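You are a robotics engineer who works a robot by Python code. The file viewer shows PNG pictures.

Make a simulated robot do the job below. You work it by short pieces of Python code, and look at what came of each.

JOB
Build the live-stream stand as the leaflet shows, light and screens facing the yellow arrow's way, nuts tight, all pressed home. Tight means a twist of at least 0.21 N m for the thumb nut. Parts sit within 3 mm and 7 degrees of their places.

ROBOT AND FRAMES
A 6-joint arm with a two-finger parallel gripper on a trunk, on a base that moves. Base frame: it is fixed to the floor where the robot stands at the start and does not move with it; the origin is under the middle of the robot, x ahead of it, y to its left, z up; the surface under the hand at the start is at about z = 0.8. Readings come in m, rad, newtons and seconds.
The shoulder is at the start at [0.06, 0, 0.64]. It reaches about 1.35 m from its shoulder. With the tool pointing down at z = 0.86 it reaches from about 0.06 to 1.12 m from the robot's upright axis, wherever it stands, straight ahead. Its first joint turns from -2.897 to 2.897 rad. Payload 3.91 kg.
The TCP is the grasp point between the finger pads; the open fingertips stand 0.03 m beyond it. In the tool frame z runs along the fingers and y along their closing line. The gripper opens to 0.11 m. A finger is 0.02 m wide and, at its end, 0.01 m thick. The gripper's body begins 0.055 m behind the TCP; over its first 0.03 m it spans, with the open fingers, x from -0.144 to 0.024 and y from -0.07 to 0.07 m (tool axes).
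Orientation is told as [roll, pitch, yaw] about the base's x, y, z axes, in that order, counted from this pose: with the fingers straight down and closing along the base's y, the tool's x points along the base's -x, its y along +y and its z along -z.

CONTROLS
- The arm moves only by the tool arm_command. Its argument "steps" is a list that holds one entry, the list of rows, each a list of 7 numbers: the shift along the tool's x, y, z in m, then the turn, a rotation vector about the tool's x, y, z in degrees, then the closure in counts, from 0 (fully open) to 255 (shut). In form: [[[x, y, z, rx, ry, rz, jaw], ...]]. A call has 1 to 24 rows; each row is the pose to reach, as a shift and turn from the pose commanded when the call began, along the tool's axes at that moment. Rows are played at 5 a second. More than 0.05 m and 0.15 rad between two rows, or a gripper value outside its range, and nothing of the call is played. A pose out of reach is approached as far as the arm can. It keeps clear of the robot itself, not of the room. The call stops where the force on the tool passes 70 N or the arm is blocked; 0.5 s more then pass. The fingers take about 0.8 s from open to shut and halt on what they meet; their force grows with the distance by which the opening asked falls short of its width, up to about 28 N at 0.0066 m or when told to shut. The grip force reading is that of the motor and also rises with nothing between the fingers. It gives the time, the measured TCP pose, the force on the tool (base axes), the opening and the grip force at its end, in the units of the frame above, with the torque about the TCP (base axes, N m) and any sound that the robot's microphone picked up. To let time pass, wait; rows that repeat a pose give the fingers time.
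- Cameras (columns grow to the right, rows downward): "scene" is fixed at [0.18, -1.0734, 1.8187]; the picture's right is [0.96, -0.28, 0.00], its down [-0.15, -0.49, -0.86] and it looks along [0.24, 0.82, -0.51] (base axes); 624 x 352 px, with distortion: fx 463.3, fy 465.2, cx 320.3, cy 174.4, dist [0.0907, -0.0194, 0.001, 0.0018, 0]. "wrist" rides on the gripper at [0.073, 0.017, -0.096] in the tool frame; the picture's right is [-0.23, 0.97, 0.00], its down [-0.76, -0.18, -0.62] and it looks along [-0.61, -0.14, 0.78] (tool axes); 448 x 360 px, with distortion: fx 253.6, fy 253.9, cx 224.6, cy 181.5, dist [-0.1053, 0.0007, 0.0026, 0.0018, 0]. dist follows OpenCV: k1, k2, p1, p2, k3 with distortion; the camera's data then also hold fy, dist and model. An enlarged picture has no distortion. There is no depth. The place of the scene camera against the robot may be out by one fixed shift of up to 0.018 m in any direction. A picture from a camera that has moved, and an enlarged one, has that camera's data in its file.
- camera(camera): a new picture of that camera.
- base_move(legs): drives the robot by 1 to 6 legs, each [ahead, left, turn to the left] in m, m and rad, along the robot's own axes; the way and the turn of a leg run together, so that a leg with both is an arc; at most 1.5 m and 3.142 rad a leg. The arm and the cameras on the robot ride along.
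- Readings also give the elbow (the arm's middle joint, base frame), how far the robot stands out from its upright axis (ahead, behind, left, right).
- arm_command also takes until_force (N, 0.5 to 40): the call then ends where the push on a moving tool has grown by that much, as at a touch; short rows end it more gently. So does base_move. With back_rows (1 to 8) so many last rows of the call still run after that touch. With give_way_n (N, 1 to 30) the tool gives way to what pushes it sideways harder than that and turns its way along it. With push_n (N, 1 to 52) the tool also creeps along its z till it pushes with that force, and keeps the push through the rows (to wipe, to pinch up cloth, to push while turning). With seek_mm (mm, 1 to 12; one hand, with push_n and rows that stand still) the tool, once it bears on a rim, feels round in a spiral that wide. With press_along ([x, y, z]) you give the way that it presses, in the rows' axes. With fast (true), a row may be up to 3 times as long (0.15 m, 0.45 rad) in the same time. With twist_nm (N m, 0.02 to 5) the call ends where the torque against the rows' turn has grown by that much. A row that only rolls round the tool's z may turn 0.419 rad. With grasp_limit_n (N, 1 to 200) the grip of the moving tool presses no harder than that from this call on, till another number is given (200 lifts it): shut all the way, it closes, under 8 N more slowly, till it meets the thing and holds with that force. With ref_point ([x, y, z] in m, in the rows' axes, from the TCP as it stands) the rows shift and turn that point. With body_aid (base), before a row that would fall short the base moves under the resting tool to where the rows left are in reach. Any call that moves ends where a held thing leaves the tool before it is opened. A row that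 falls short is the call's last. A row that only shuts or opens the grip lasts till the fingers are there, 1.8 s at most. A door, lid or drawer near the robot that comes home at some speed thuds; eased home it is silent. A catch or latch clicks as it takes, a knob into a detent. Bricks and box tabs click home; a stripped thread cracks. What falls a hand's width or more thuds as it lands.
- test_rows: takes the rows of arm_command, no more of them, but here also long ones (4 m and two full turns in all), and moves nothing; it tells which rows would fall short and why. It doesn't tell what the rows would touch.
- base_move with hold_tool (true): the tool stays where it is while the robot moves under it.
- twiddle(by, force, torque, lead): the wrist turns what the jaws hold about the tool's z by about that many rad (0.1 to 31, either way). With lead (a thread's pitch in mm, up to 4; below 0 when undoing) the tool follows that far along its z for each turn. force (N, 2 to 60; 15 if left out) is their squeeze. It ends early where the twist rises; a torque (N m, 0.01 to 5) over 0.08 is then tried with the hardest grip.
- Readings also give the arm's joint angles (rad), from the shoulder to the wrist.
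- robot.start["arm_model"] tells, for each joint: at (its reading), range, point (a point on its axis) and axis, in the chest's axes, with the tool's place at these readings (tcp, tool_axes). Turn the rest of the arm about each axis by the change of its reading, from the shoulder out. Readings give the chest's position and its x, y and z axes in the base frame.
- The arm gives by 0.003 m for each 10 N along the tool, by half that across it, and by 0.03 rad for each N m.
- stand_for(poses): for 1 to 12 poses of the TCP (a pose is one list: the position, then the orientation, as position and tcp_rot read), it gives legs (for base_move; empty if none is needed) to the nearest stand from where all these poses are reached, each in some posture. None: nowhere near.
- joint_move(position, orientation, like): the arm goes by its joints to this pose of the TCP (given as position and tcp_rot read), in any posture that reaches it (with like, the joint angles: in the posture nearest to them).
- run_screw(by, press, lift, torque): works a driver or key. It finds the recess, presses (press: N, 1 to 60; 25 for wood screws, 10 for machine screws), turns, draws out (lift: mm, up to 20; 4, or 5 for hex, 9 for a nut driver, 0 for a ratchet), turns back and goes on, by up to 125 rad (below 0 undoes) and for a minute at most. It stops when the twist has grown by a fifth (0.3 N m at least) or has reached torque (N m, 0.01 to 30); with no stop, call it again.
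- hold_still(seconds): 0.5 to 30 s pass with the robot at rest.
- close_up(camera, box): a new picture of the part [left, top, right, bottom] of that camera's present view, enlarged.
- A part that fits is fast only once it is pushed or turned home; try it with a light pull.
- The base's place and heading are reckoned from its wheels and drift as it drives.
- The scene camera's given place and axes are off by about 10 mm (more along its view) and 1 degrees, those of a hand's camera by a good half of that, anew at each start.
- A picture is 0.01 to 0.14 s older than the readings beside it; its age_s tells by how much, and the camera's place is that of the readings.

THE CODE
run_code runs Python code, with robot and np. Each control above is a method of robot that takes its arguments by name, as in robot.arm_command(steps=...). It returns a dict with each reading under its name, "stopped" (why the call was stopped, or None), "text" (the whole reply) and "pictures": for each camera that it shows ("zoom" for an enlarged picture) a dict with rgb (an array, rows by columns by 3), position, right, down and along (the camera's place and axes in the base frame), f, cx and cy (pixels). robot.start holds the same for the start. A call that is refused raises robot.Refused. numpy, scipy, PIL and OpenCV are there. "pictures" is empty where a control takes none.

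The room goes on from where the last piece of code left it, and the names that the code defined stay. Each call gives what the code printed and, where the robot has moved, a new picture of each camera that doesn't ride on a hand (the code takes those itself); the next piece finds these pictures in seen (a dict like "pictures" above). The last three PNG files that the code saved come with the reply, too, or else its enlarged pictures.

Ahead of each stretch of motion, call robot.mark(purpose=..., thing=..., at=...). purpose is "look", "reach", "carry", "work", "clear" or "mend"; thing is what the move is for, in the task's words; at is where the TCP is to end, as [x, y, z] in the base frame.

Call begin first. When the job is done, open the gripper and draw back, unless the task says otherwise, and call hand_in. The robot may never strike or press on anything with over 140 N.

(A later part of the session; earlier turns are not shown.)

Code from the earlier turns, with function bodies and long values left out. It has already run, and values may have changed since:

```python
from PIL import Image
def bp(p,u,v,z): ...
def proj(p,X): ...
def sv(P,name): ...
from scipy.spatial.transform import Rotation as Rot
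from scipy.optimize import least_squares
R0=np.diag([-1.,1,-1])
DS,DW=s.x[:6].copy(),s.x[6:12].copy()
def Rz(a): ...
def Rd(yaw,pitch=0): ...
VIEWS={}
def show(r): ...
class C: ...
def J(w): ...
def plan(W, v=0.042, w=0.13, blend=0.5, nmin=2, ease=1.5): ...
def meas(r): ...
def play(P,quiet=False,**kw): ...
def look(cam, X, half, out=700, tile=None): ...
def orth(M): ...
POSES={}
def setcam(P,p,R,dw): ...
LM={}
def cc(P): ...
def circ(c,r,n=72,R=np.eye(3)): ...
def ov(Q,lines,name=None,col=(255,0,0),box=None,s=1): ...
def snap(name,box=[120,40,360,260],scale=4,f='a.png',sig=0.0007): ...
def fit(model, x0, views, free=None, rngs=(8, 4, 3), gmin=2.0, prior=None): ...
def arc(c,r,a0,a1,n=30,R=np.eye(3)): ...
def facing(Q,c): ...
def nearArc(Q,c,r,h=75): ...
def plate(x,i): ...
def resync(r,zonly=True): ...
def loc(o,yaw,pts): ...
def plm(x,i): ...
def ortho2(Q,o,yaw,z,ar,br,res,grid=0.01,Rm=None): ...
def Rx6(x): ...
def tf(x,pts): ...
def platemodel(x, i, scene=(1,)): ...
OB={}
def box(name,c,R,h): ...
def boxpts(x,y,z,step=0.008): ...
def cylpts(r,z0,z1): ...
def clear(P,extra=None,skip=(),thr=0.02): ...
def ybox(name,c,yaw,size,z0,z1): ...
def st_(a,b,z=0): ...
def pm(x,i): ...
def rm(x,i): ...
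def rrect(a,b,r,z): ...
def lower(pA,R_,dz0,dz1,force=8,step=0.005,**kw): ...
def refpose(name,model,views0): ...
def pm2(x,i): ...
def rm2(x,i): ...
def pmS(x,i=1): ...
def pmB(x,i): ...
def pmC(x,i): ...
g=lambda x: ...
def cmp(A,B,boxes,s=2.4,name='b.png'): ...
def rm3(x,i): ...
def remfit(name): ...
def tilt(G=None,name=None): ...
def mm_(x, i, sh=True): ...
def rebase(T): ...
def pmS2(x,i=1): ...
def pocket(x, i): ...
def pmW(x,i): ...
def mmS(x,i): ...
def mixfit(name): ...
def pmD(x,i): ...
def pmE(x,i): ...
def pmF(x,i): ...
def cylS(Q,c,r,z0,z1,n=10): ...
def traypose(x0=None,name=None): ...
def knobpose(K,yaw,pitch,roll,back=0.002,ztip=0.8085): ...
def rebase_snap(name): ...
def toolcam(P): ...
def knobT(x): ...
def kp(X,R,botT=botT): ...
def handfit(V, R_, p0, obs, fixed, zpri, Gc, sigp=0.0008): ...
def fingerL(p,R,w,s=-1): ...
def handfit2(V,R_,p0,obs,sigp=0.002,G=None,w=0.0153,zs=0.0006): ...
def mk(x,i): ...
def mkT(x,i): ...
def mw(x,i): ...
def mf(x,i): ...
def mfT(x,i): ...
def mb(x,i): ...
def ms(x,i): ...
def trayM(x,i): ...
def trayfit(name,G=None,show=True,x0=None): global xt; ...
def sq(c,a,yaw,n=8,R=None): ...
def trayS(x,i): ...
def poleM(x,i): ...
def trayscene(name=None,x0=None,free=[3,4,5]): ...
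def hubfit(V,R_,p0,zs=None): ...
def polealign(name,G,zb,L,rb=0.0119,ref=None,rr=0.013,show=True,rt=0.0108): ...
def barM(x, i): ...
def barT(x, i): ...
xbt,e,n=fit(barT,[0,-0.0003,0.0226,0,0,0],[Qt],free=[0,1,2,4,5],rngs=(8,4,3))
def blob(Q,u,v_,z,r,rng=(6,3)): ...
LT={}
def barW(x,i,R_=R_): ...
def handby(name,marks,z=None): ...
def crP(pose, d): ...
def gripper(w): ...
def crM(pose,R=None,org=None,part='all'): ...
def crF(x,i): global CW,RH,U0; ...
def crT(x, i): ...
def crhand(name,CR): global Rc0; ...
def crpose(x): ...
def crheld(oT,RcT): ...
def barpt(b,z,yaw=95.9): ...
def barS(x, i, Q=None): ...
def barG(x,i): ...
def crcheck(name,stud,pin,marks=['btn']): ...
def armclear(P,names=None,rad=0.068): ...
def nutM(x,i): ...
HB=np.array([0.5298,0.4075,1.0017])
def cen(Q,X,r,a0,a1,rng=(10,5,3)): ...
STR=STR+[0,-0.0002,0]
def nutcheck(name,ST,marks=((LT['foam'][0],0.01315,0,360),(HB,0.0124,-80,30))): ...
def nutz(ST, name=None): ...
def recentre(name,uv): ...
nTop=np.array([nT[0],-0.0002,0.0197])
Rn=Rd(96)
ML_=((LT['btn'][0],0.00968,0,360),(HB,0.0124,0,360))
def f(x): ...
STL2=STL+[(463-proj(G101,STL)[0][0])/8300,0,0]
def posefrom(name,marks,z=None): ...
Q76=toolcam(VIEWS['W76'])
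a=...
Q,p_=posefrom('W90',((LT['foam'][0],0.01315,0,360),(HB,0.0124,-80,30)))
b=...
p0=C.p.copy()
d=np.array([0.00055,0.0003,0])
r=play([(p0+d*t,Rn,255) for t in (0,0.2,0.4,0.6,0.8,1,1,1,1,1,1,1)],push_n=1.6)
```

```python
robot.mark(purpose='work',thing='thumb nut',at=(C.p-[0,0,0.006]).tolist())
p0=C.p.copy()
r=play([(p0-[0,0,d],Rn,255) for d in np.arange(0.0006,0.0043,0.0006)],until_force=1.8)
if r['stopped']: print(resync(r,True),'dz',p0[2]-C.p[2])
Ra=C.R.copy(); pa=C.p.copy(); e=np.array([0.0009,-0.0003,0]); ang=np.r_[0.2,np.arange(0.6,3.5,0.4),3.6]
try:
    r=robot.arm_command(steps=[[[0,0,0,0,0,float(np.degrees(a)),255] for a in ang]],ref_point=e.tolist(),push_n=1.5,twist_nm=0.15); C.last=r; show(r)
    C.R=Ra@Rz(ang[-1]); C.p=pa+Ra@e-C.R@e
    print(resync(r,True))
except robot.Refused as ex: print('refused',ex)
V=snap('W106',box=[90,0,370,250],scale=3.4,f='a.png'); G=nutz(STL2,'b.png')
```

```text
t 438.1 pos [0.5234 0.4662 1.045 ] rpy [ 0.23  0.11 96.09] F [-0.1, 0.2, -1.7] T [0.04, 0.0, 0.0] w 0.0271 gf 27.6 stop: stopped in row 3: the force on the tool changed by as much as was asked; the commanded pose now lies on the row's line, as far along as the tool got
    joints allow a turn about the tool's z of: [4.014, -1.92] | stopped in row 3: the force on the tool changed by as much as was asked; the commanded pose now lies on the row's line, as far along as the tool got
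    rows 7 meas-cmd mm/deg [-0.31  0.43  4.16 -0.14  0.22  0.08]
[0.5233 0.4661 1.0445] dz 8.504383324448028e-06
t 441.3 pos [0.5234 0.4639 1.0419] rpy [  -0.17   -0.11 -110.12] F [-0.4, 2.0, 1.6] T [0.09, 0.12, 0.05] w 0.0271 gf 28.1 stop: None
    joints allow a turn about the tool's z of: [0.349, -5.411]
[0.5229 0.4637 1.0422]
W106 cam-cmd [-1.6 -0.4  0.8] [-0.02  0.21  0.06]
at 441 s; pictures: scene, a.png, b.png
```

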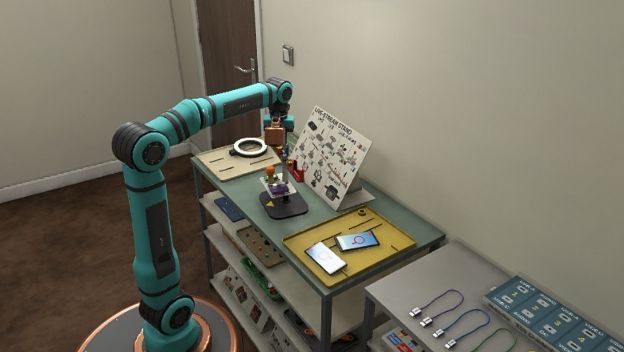

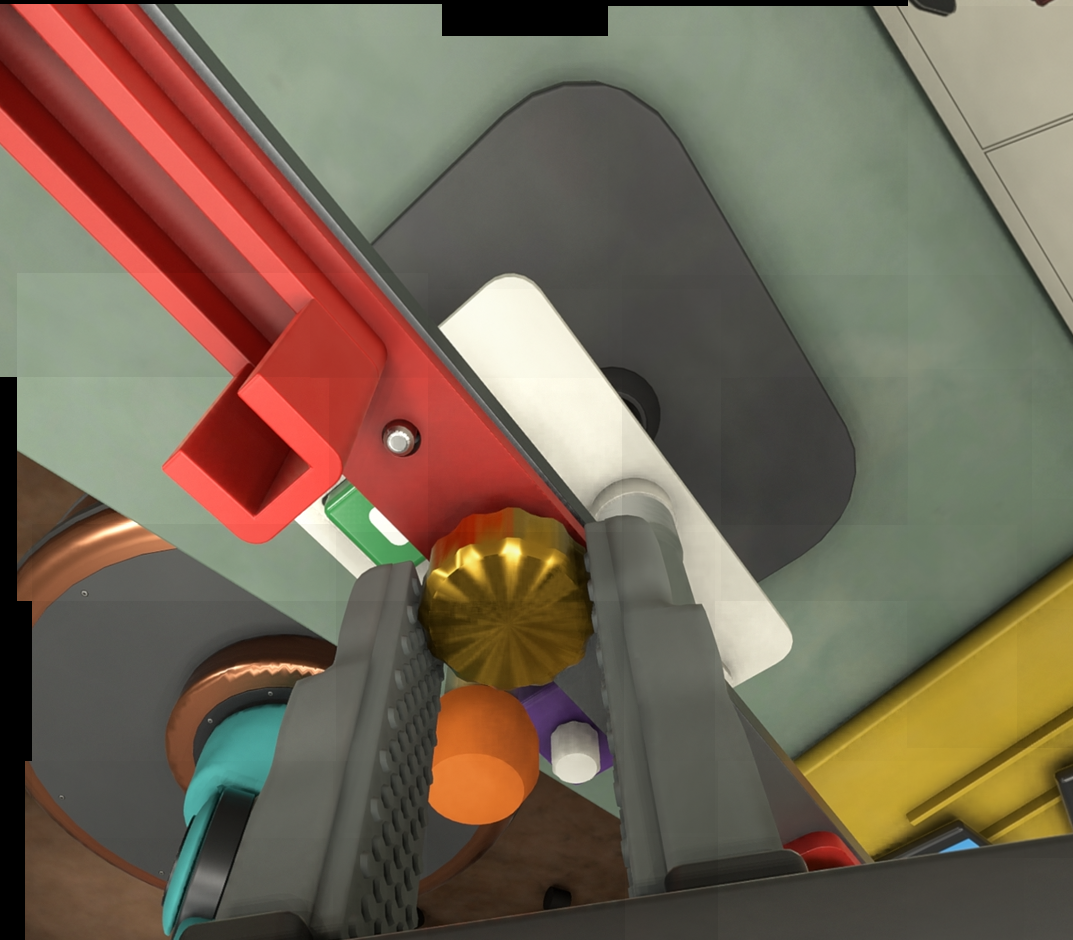

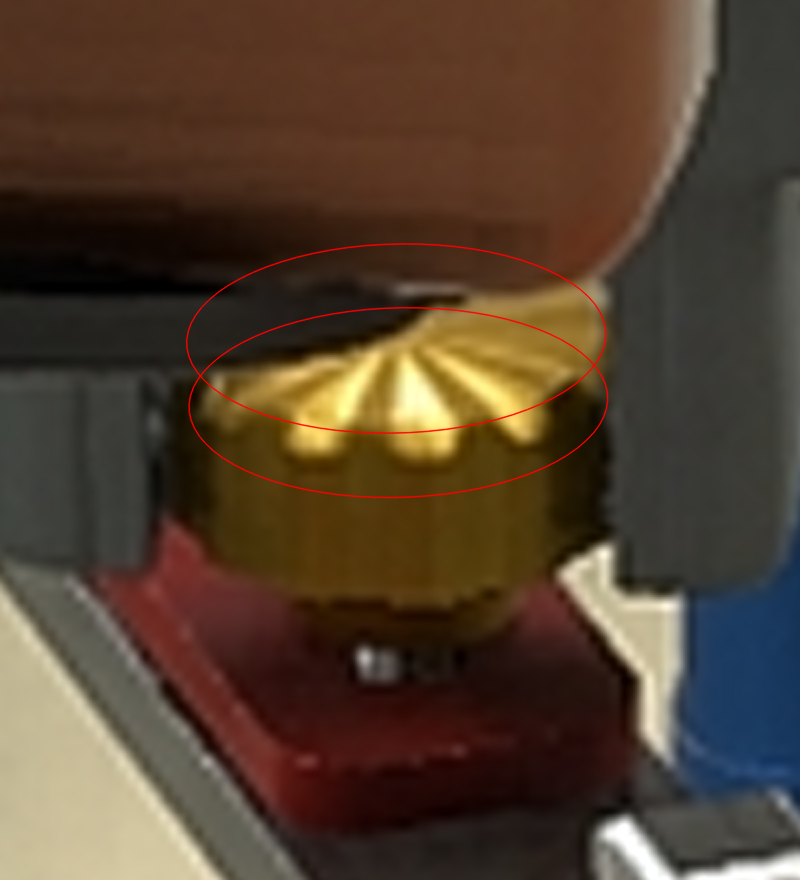

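```python
p1=C.p+C.R@[0.0009,0,0]+[0,0.0004,0.0003]
r=play([(C.p,C.R,J(0.035)),(p1,C.R,J(0.035)),(p1,C.R,J(0.035))])
V=snap('W107',box=[110,60,350,260],scale=4,f=None); v=POSES['W107']
Qt=toolcam(V); zt=v['p'][2]-1.0228; ov(Qt,[circ([0,-0.0002,zt],0.0128),circ([0,-0.0002,zt],0.001)],'a.png',box=[300,250,700,600],s=2.5); print(zt)
```

```text
t 442.6 pos [0.5236 0.4641 1.0417] rpy [   0.06   -0.06 -110.12] F [-0.1, 0.1, -0.8] T [-0.02, 0.0, 0.01] w 0.0351 gf 0.1 stop: None
    joints allow a turn about the tool's z of: [0.349, -5.411]
    rows 3 meas-cmd mm/deg [-0.79 -1.1  -0.31 -0.07 -0.03  0.14]
W107 cam-cmd [-1.2 -0.3  0.2] [-0.23  0.11  0.16]
0.01916541544694539
at 443 s; pictures: scene, a.png
```

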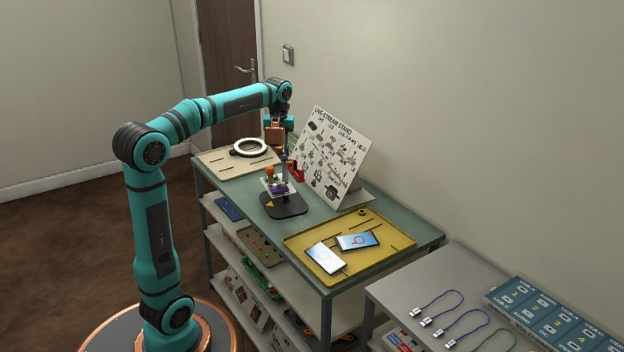

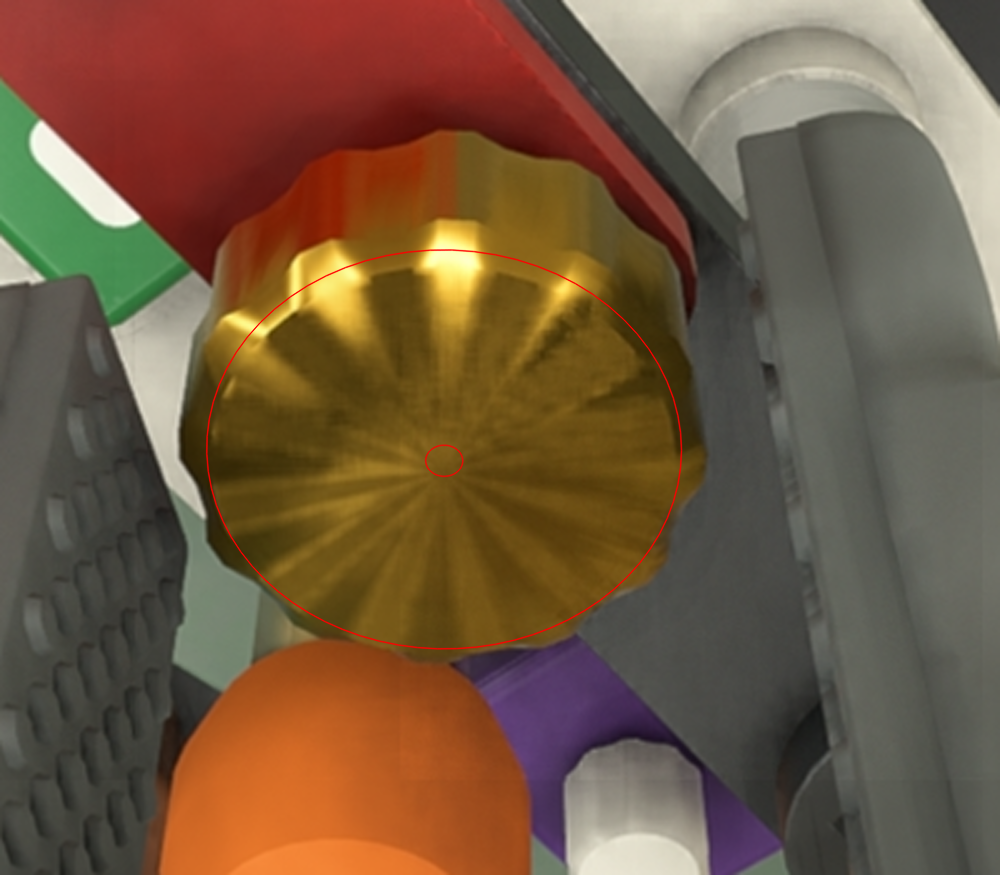

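```python
for k in range(2):
    r=robot.twiddle(by=31 if k==0 else 14,force=12,torque=0.3,lead=1.0); C.last=r
    print(r['t'],r['position'],r['tcp_rot'],r.get('fingers rolled'),r.get('strokes'),r['stopped'],r.get('heard'))
    if r['stopped']: break
p,R=meas(r); C.p,C.R=p.copy(),R.copy(); C.jaw=J(r['gripper_width'])
V=snap('W108',box=[90,0,370,250],scale=3.4,f='a.png'); G=nutz(STL2,'b.png')
G=look('scene',st_(0,0.0,0.95),50,1000); sv(G,'c.png')
```

```text
509.2 [0.5234, 0.464, 1.0414] [0.004, 0.002, -1.92] 18.85 7 None None
554.0 [0.5229, 0.4645, 1.0409] [-0.007, -0.003, -0.548] 4.346 5 it turns too hard, or the strokes slip, at about 0.27 N m None
W108 cam-cmd [ 1.   0.6 -1.1] [-0.03  0.05 -0.15]
at 554 s; pictures: scene, a.png, b.png, c.png
```

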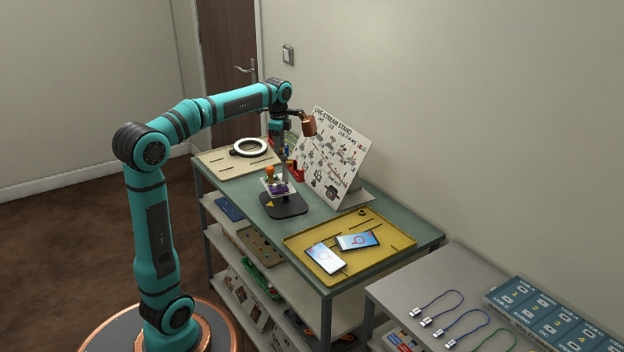

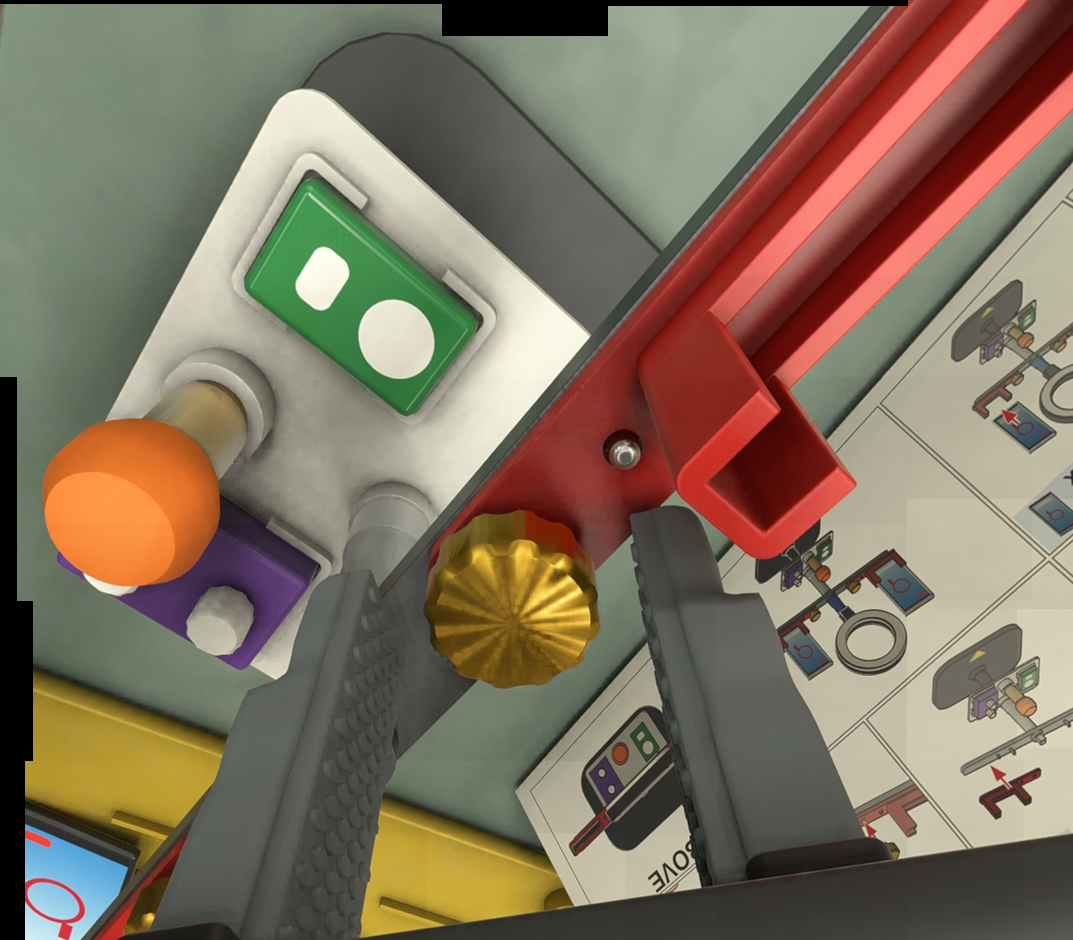

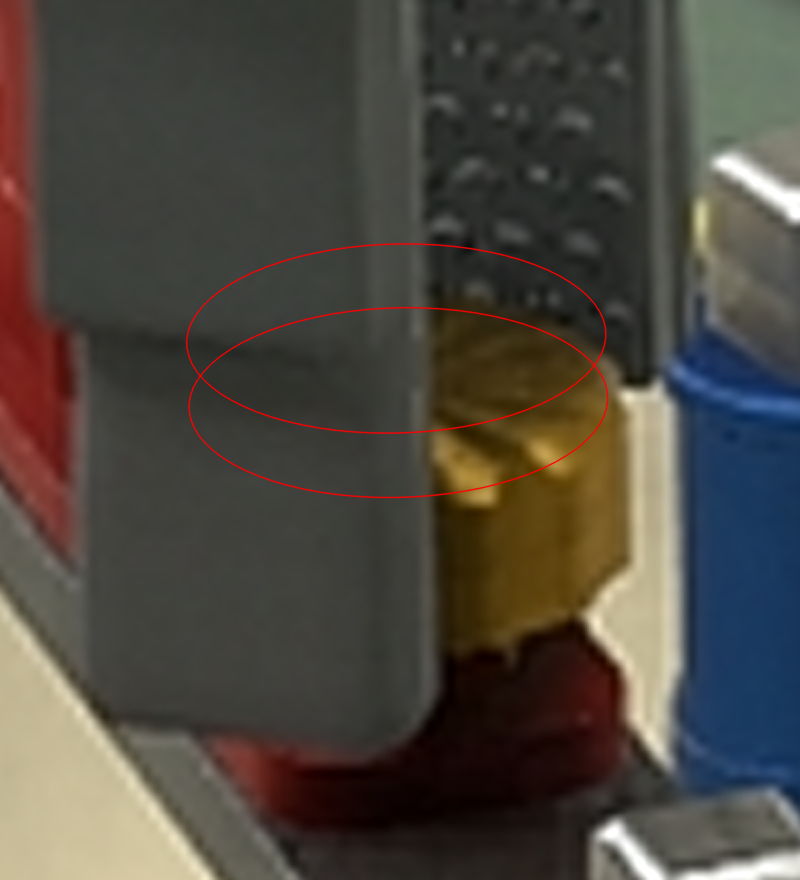

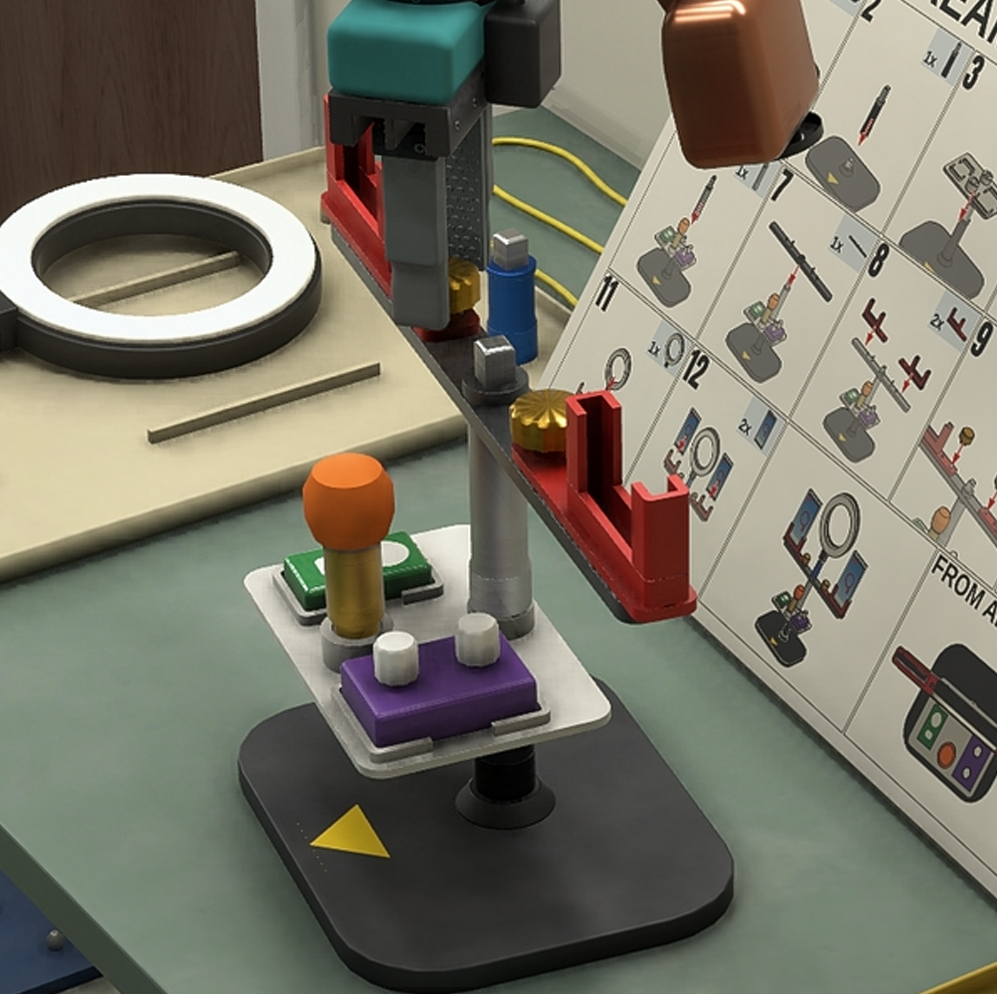

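```python
import inspect
P=snap('W109')
print(recentre('W108',(511,622)))
print(C.p, np.degrees(Rot.from_matrix(C.R@R0.T).as_euler('xyz')))
print(np.degrees(Rot.from_matrix(Ra@R0.T).as_euler('xyz')))
print(C.last['joint angles'])
```

```text
W109 cam-cmd [ 1.   0.6 -1.1] [-0.03  0.05 -0.15]
nut in tool [-0.0002 -0.      0.0213]
(array([0.5231, 0.4644, 1.0409]), array([[-0.8536,  0.521 ,  0.    ],
       [ 0.521 ,  0.8536,  0.    ],
       [ 0.    ,  0.    , -1.    ]]))
[0.5229 0.4645 1.0409] [ -0.4011  -0.1719 -31.3981]
[ 0.  0. 96.]
[-0.593, -0.051, 0.0, 1.681, -0.005, 1.511, 1.141]
at 554 s; pictures: a.png
```

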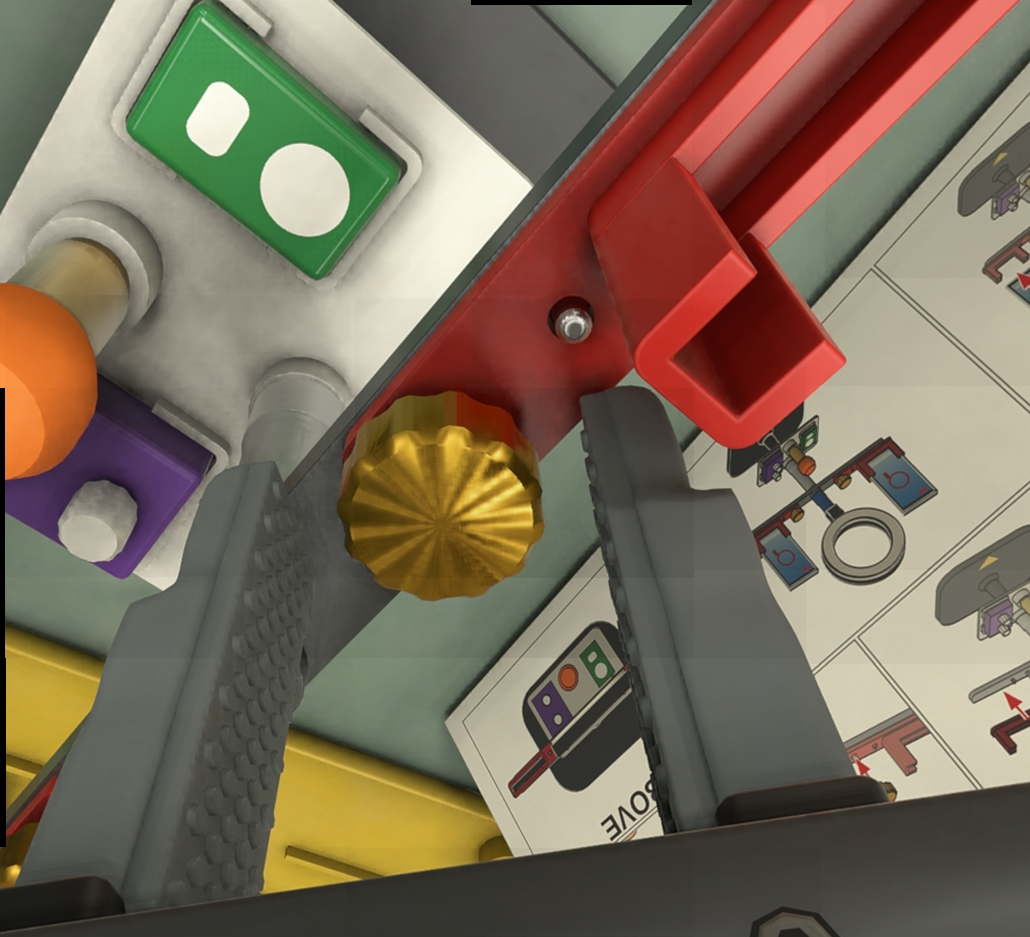

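```python
print(np.round(Rz(0.1),3))
assert abs(Rz(0.1)[1,0]-np.sin(0.1))<1e-6
p1,Rn1=recentre('W108',(511,622))
robot.mark(purpose='work',thing='thumb nut',at=[float(x) for x in p1])
r=play([(p1,Rn1,255)],grasp_limit_n=200)
t0=np.array(r['torque']); print(t0)
r=play([(p1,Rn1@Rz(a),255) for a in np.arange(0.012,0.29,0.012)],twist_nm=0.27)
print(r['text'])
```

```text
[[ 0.995 -0.1    0.   ]
 [ 0.1    0.995  0.   ]
 [ 0.     0.     1.   ]]
nut in tool [-0.0002 -0.      0.0213]
t 554.7 pos [0.5233 0.4643 1.0408] rpy [  0.     0.17 -31.57] F [-2.4, -0.9, -0.3] T [-0.05, 0.07, -0.03] w 0.0265 gf 27.9 stop: None
    joints allow a turn about the tool's z of: [1.745, -4.014]
    rows 1 meas-cmd mm/deg [ 0.16 -0.09 -0.1   0.09  0.15 -0.17]
Traceback (most recent call last):
  File "code191", line 6, in <module>
    t0=np.array(r['torque']); print(t0)
                ~^^^^^^^^^^
KeyError: 'torque'
at 555 s; pictures: scene
```

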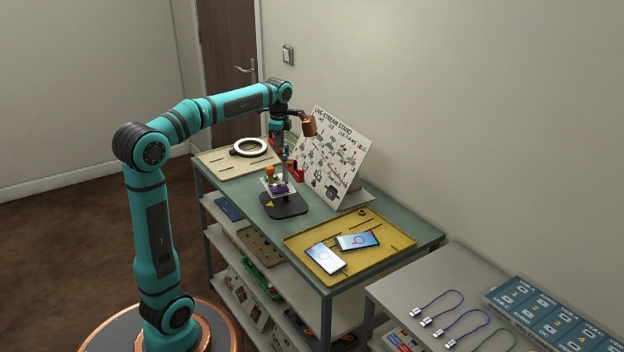

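```python
r=play([(p1,Rn1@Rz(a),255) for a in np.arange(0.012,0.285,0.012)],twist_nm=0.27)
print(r['text'])
```

```text
t 561.6 pos [0.5228 0.4647 1.0409] rpy [  0.     0.11 -44.06] F [0.7, 0.9, 0.6] T [0.01, -0.03, 0.01] w 0.0266 gf 27.8 stop: stopped in row 21: the torque grew by the amount asked; the commanded pose is now the measured one
    joints allow a turn about the tool's z of: [1.571, -4.363] | stopped in row 21: the torque grew by the amount asked; the commanded pose is now the measured one
    rows 23 meas-cmd mm/deg [-0.34  0.31  0.    0.08  0.08  3.15]
t: 561.6
position: [0.5228, 0.4647, 1.0409]
tcp_rot: [0.0, 0.002, -0.769]
force: [0.7, 0.9, 0.6]
wrist_torque: [0.01, -0.03, 0.01]
gripper_width: 0.0266
finger_force: 27.8
joint angles: [-0.592, -0.051, 0.0, 1.682, 0.002, 1.508, 1.356]
elbow: [0.0663, 0.1579, 1.2361]
joints allow a turn about the tool's z of: [1.571, -4.363]
robot x, y, heading: [-0.007, 0.1474, -0.003]
stands out: [0.658, 0.305, 0.406, 0.305]
chest position: [0.0519, 0.1509, 0.6394]
chest axes: [[1.0, -0.0027, -0.0024], [0.0027, 1.0, -0.001], [0.0024, 0.001, 1.0]]
stopped in row 21: the torque grew by the amount asked; the commanded pose is now the measured one
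at 562 s; pictures: scene
```

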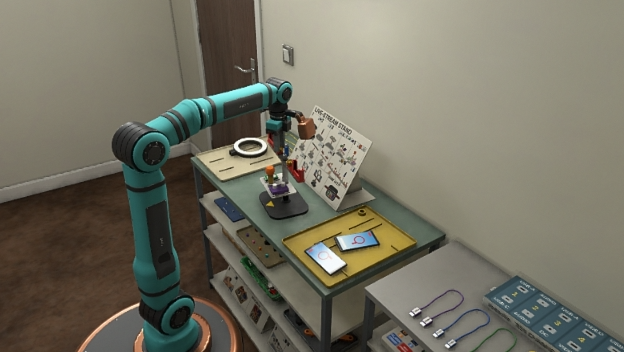

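```python
C.p,C.R=meas(C.last); C.R=orth(C.R)
P=snap('W110')
print(OB['blue'], OB['grey'], OB['leaflet'])
print(LM.keys() if hasattr(LM,'keys') else LM)
```

```text
W110 cam-cmd [ 0.5 -0.   1. ] [-0.1  0.  -0. ]
(array([0.6285, 0.787 , 0.835 ]), array([[1., 0., 0.],
       [0., 1., 0.],
       [0., 0., 1.]]), array([0.012, 0.012, 0.032])) (array([0.5297, 0.4075, 0.96  ]), array([[ 0.9945, -0.1045,  0.    ],
       [ 0.1045,  0.9945,  0.    ],
       [ 0.    ,  0.    ,  1.    ]]), array([0.012, 0.012, 0.056])) (array([0.728 , 0.5129, 0.9332]), array([[ 0.2236,  0.4873, -0.8441],
       [-0.9747,  0.1118, -0.1936],
       [ 0.    ,  0.866 ,  0.5   ]]), array([0.2106, 0.152 , 0.003 ]))
dict_keys(['arrT', 'arrL', 'arrR', 'spig', 'rib', 'sq', 'mich', 'rsock', 'l1', 'l2', 'l3', 'knobA', 'black', 'grey', 'blue', 'ribfar', 'remC', 'remB', 'ph2o', 'cr1h', 'knobB', 'l4', 'kn2', 'ph2tag', 'micS', 'foam', 'cr2h', 'nut2', 'ph1tag', 'mic', 'kn1', 'cr2h2'])
at 562 s; pictures: a.png
```

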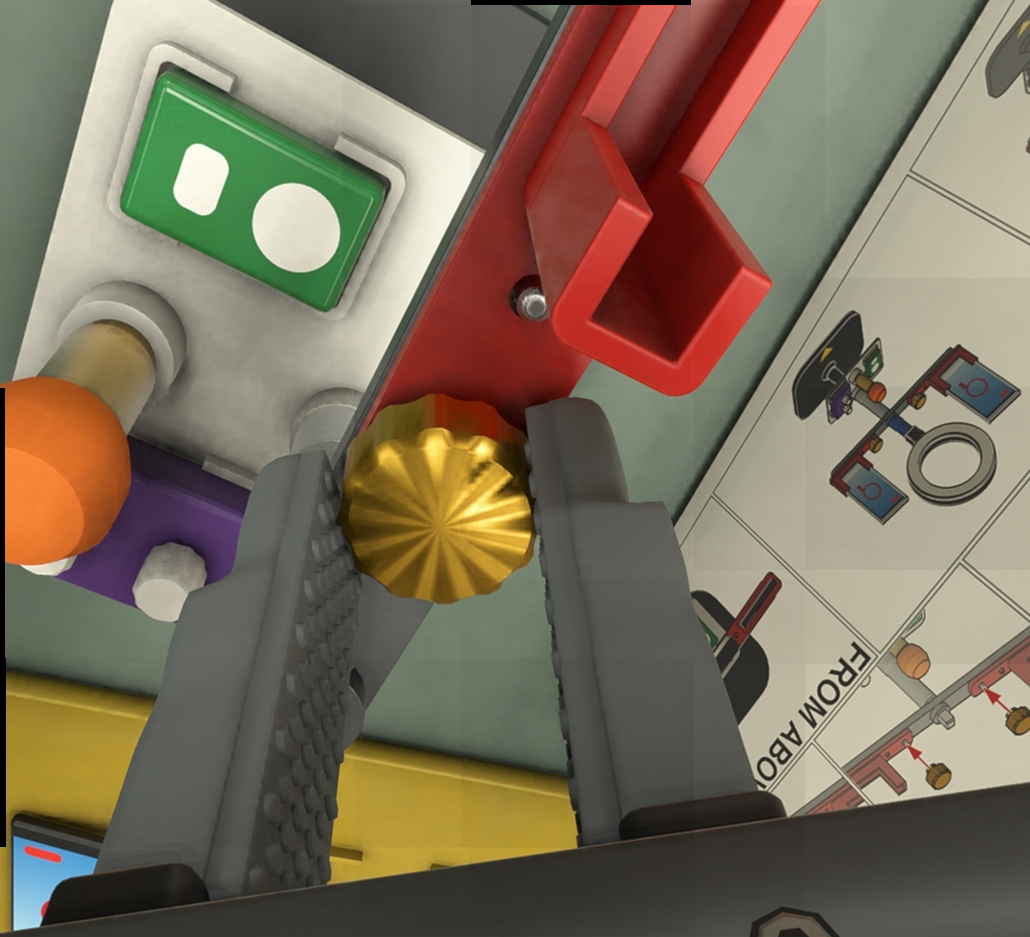

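```python
Gb=look('scene',[0.52,0.82,0.84],45,out=900); sv(Gb,'a.png')
from PIL import Image
for nm,f in(('W67','b.png'),('W2','c.png')):
    sv(VIEWS[nm],f); print(nm,POSES[nm]['p'],VIEWS[nm]['rgb'].shape)
for k in VIEWS:
    try:
        v=POSES[k]; Q=setcam(VIEWS[k],v['p'],v['R'],DW); u=proj(Q,[0.6282,0.786,0.8657])[0]; u2=proj(Q,[0.378,0.85,0.822])[0]; h,w=VIEWS[k]['rgb'].shape[:2]
        s=''
        if 0<u[0]<w and 0<u[1]<h: s+=' blue %s'%u.astype(int)
        if 0<u2[0]<w and 0<u2[1]<h: s+=' ring %s'%u2.astype(int)
        if s: print(k,np.round(v['p'],3),s)
    except Exception as e: pass
```

```text
W67 [0.6043 0.8655 0.9549] (839, 1016, 3)
Traceback (most recent call last):
  File "code194", line 4, in <module>
    sv(VIEWS[nm],f); print(nm,POSES[nm]['p'],VIEWS[nm]['rgb'].shape)
       ~~~~~^^^^
KeyError: 'W2'
at 562 s; pictures: a.png, b.png
```

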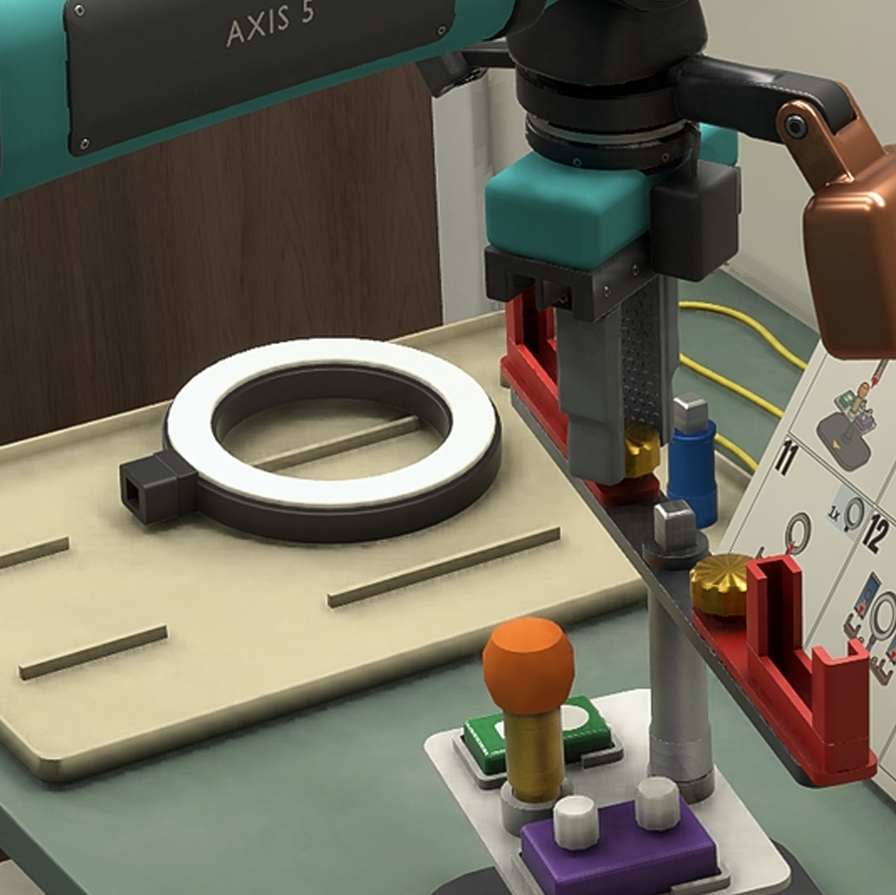

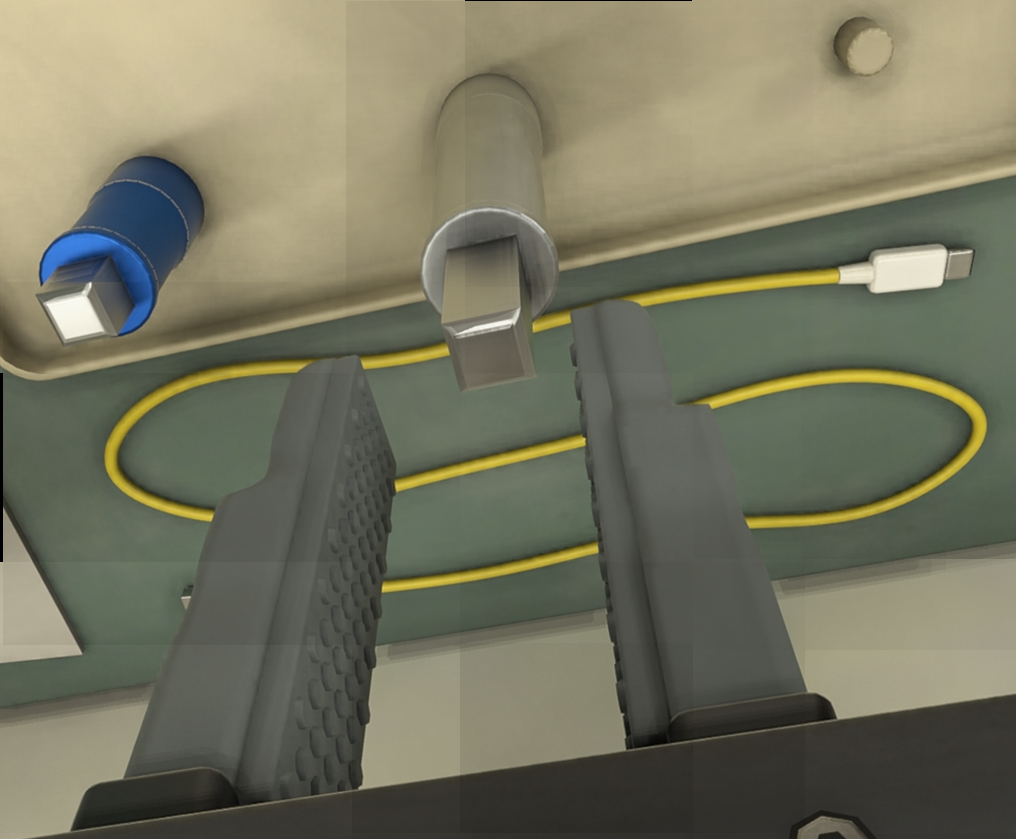

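```python
OB['nutL']=(np.array([0.5232,0.4645,1.010]),np.eye(3),np.array([0.0143,0.0143,0.009]))
OB['ring']=(np.array([0.475,0.87,0.822]),Rz(np.radians(14)),np.array([0.078,0.078,0.014]))
BL=np.array([0.6282,0.786,0.8657])
p0=C.p.copy(); Ru=Rd(-44.06)
Wp=[(p0+[0,0,0.062],Ru,J(0.036)),([0.545,0.56,1.125],Rd(-20),J(0.036)),([0.61,0.775,1.06],Rd(18),J(0.036)),([BL[0],BL[1],0.96],Rd(18),None),([BL[0],BL[1],0.908],Rd(18),None)]
sv_=(C.p.copy(),C.R.copy(),C.jaw); C.jaw=J(0.036)
P=plan(Wp,v=0.04,w=0.13,blend=0.4); C.jaw=sv_[2]
clear(P); armclear(P)
for k in range(6): print(P[k][0])
```

```text
rows 17 clear: {'fingers-blue': (11, 16), 'fingers-studs': (14, 0), 'fingers-crL': (12, 0), 'fingers-nutL': (5, 0)}
   end q [-0.83  0.48  1.24  0.    1.43  0.52] max step 0.09 err 0.0000 margin 0.33
arm: {'crL': (44, 16)}
[0.5228 0.4647 1.0539]
[0.5231 0.4659 1.0871]
[0.5268 0.4819 1.1063]
[0.5331 0.5091 1.1132]
[0.5396 0.5366 1.1195]
[0.547  0.5659 1.1217]
at 562 s; pictures: none, as the robot has not moved
```

```python
robot.mark(purpose='clear',thing='thumb nut',at=[float(p0[0]),float(p0[1]),1.10])
r=play([(p0,Ru,J(0.036))])
robot.mark(purpose='reach',thing='blue pole',at=[float(BL[0]),float(BL[1]),0.884])
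P=plan(Wp,v=0.04,w=0.13,blend=0.4); P.append(P[-1])
r=play(P)
V=snap('W111')
Gp=look('scene',[0.6282,0.786,0.87],22,out=700); sv(Gp,'b.png')
```

```text
t 562.1 pos [0.5224 0.4641 1.0404] rpy [ -0.11   0.11 -44.06] F [-0.9, -1.2, 1.3] T [-0.02, -0.01, 0.02] w 0.0358 gf 0.0 stop: None
    joints allow a turn about the tool's z of: [1.571, -4.363]
    rows 1 meas-cmd mm/deg [-0.4  -0.6  -0.5  -0.    0.16 -0.  ]
t 566.0 pos [0.6254 0.7865 0.9101] rpy [ 0.   -0.29 18.33] F [-0.5, 0.5, -0.4] T [0.04, -0.02, 0.05] w 0.0358 gf 0.1 stop: None
    joints allow a turn about the tool's z of: [2.443, -3.491]
    rows 18 meas-cmd mm/deg [-2.8   0.5   2.1   0.09 -0.27  0.33]
W111 cam-cmd [-1.8  0.2  1.8] [ 0.09 -0.23  0.22]
at 566 s; pictures: scene, a.png, b.png
```

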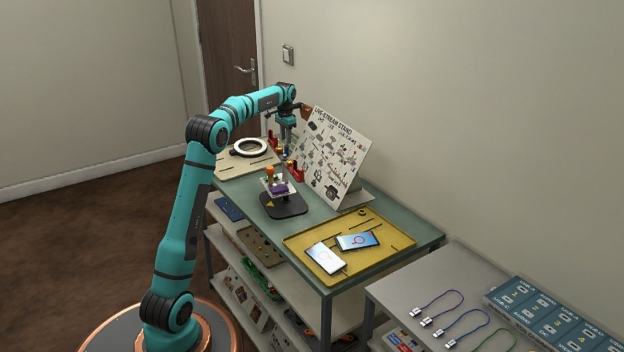

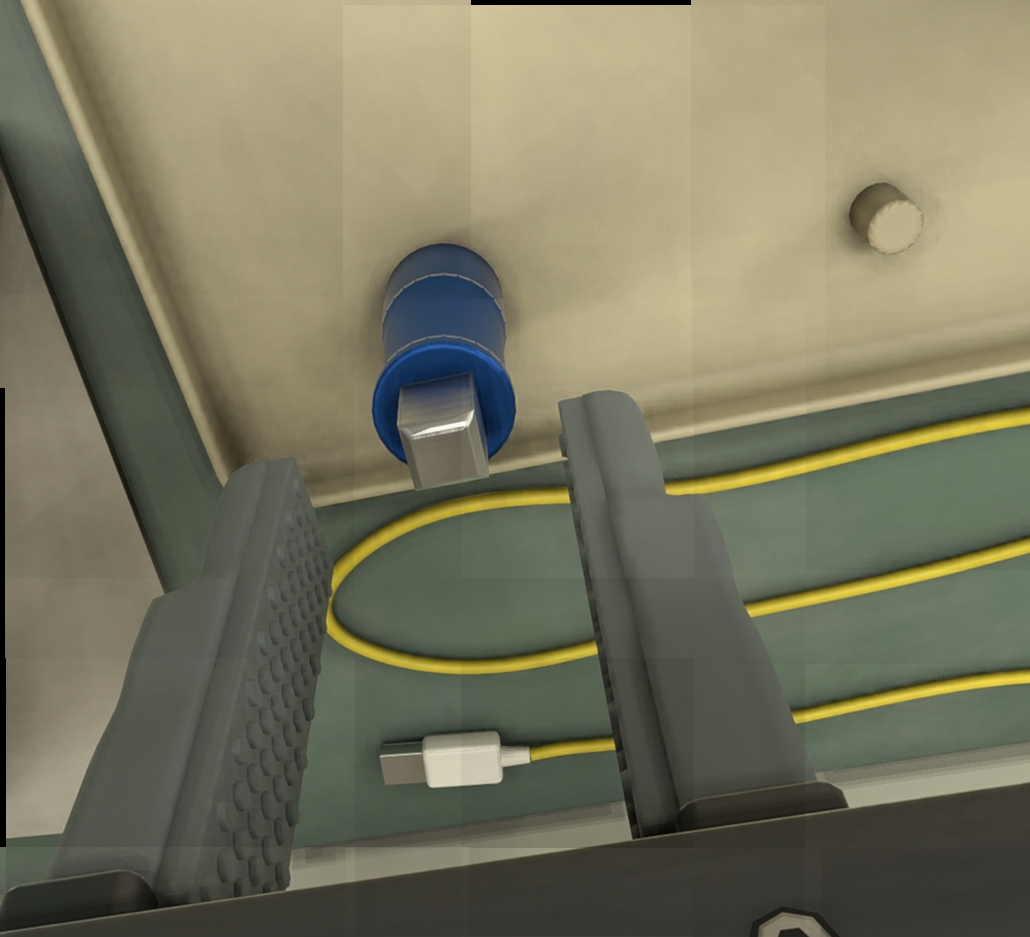

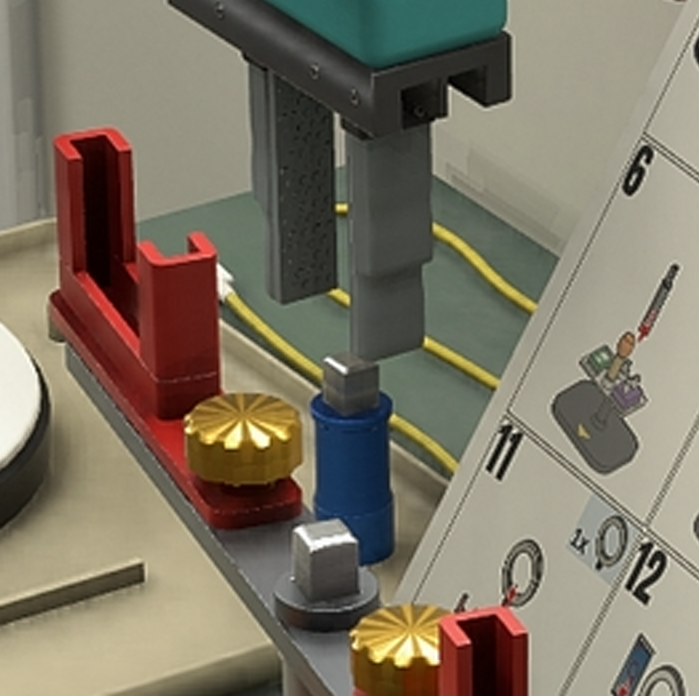

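```python
v=POSES['W111']; print(v['p'],np.degrees(Rot.from_matrix(v['R']@R0.T).as_euler('xyz')), C.off)
Q=setcam(VIEWS['W111'],v['p'],v['R'],DW); Gc=cc(Gp)
```

```text
[0.6259 0.7864 0.91  ] [ 0.0047 -0.2678 18.2771] [0. 0. 0.]
at 566 s; pictures: none, as the robot has not moved
```

```python
def blueM(x,i):
    c=np.array([x[0],x[1],0.]); 
    if i==0:
        return [arc(c+[0,0,x[2]],x[3],70,310),nearArc(Q,c+[0,0,0.804],x[4],60)]+[sq(c+[0,0,x[2]],x[6],x[5])[k] for k in KS]
    return cylS(Gc,c,x[3],x[2]-0.002,x[2]-0.0005,2)+cylS(Gc,c,0.0108,0.825,0.845,6)+[nearArc(Gc,c+[0,0,x[2]],x[3],60)]
KS=[0,1,2,3]
x0=[0.6282,0.786,0.852,0.0119,0.0119,18,0.012]
ov(Q,blueM(x0,0),'a.png',box=[330,220,560,520],s=3); ov(Gc,blueM(x0,1),'b.png',box=[250,320,450,580],s=3)
```

```text
at 566 s; pictures: a.png, b.png
```

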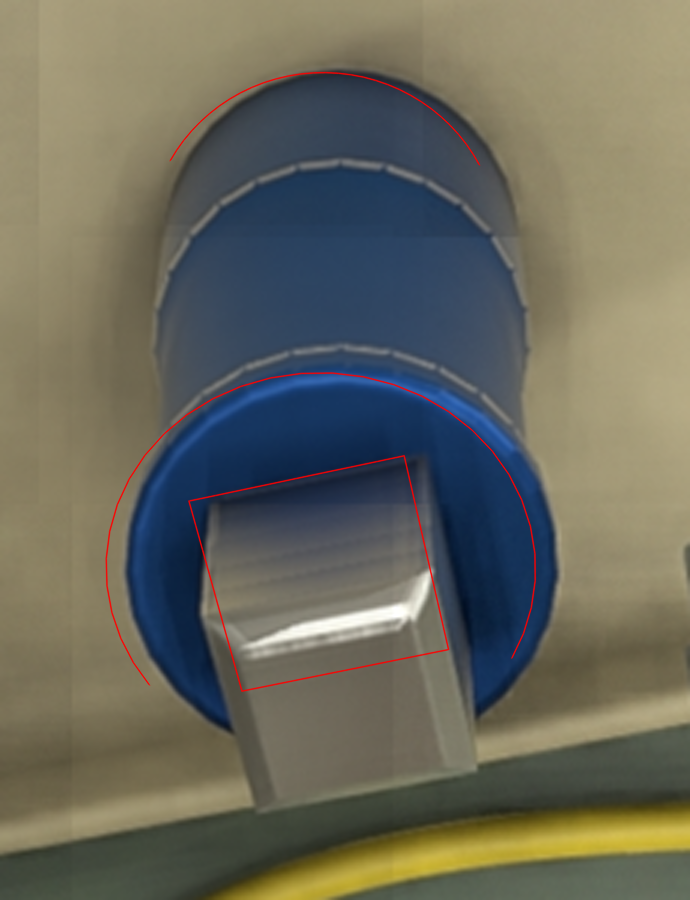

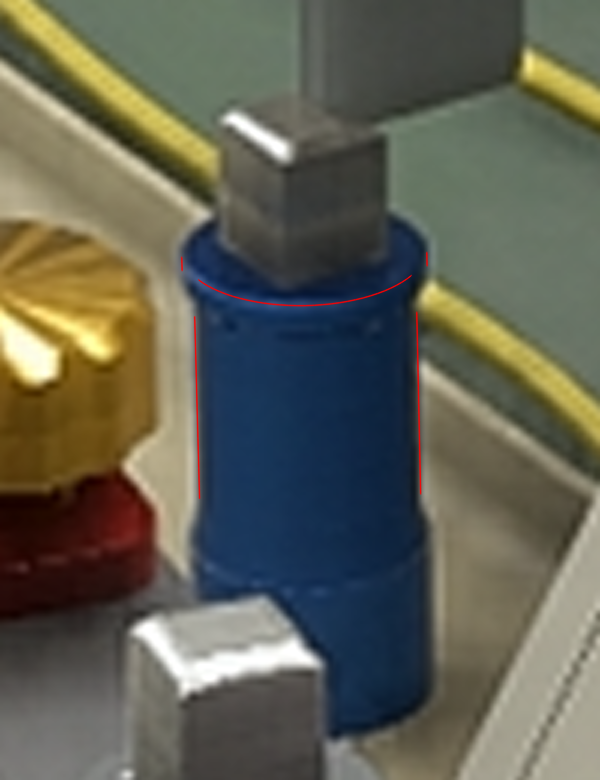

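```python
KS=[2]
x,e,n=fit(blueM,[0.6282,0.7872,0.852,0.0119,0.0119,18,0.012],[Q],free=[0,1,3],rngs=(8,4,3)); print(x,e,n)
x,e,n=fit(lambda x,i:[sq([x[0],x[1],x[2]],x[6],x[5])[2]],x,[Q],free=[5,6],rngs=(4,3)); print(x,e,n)
KS=[0,1,2,3]
ov(Q,blueM(x,0)+sq([x[0],x[1],0.8657],0.010,x[5]),'a.png',box=[330,220,560,520],s=3)
xBl=x.copy()
inT=v['R'].T@(np.array([x[0],x[1],0.852])-v['p']); print('collar in tool',inT)
```

```text
[ 0.6279  0.7871  0.852   0.012   0.0119 18.      0.012 ] 0.24669072059643055 68
[ 0.6279  0.7871  0.852   0.012   0.0119 17.7777  0.0121] 0.24340710092989276 8
collar in tool [-0.0018  0.0001  0.058 ]
at 566 s; pictures: a.png
```

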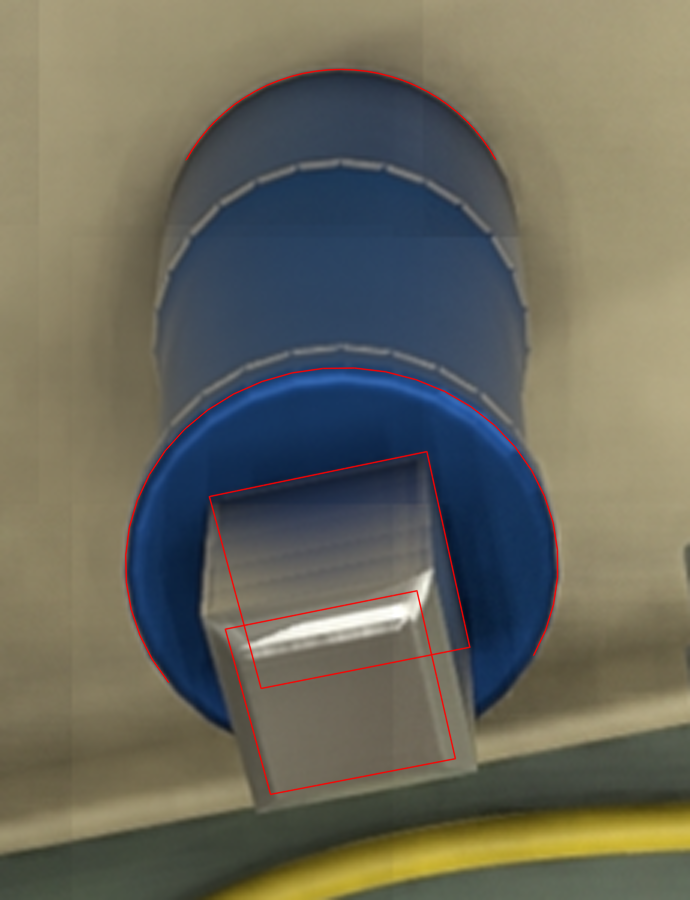

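```python
gB=np.array([0.6279+0.0006,0.7871-0.0002,0.885]); RB=Rd(17.8)
P=plan([(gB,RB,J(0.022))],v=0.008,ease=1.0); P.append(P[-1])
r=play(P)
V=snap('W112')
Qt=toolcam(V); v=POSES['W112']; Q=setcam(V,v['p'],v['R'],DW)
x,e,n=fit(lambda x,i:[arc([x[0],x[1],0.852],0.012,130,260),nearArc(Q,np.array([x[0],x[1],0.804]),0.0119,60)],[0.6279,0.7871],[Q],rngs=(10,5,3)); print(x,e,v['p'])
print('collar in tool',v['R'].T@(np.array([x[0],x[1],0.852])-v['p']))
ov(Q,[arc([x[0],x[1],0.852],0.012,130,260),nearArc(Q,np.array([x[0],x[1],0.804]),0.0119,60)],'a.png',box=[250,200,650,700],s=1.8)
```

```text
t 567.6 pos [0.6283 0.7883 0.8856] rpy [-0.11  0.   18.16] F [0.3, -0.1, 0.2] T [0.04, 0.03, 0.0] w 0.0217 gf 0.1 stop: None
    joints allow a turn about the tool's z of: [2.443, -3.491]
    rows 5 meas-cmd mm/deg [-0.2   1.4   0.6  -0.11 -0.04  0.36]
W112 cam-cmd [ 0.9  2.5 -0.3] [-0.05 -0.09  0.41]
[0.6289 0.787 ] 0.35214729203404294 [0.6289 0.7888 0.8852]
collar in tool [ 0.0005 -0.0017  0.0332]
at 568 s; pictures: scene, a.png
```

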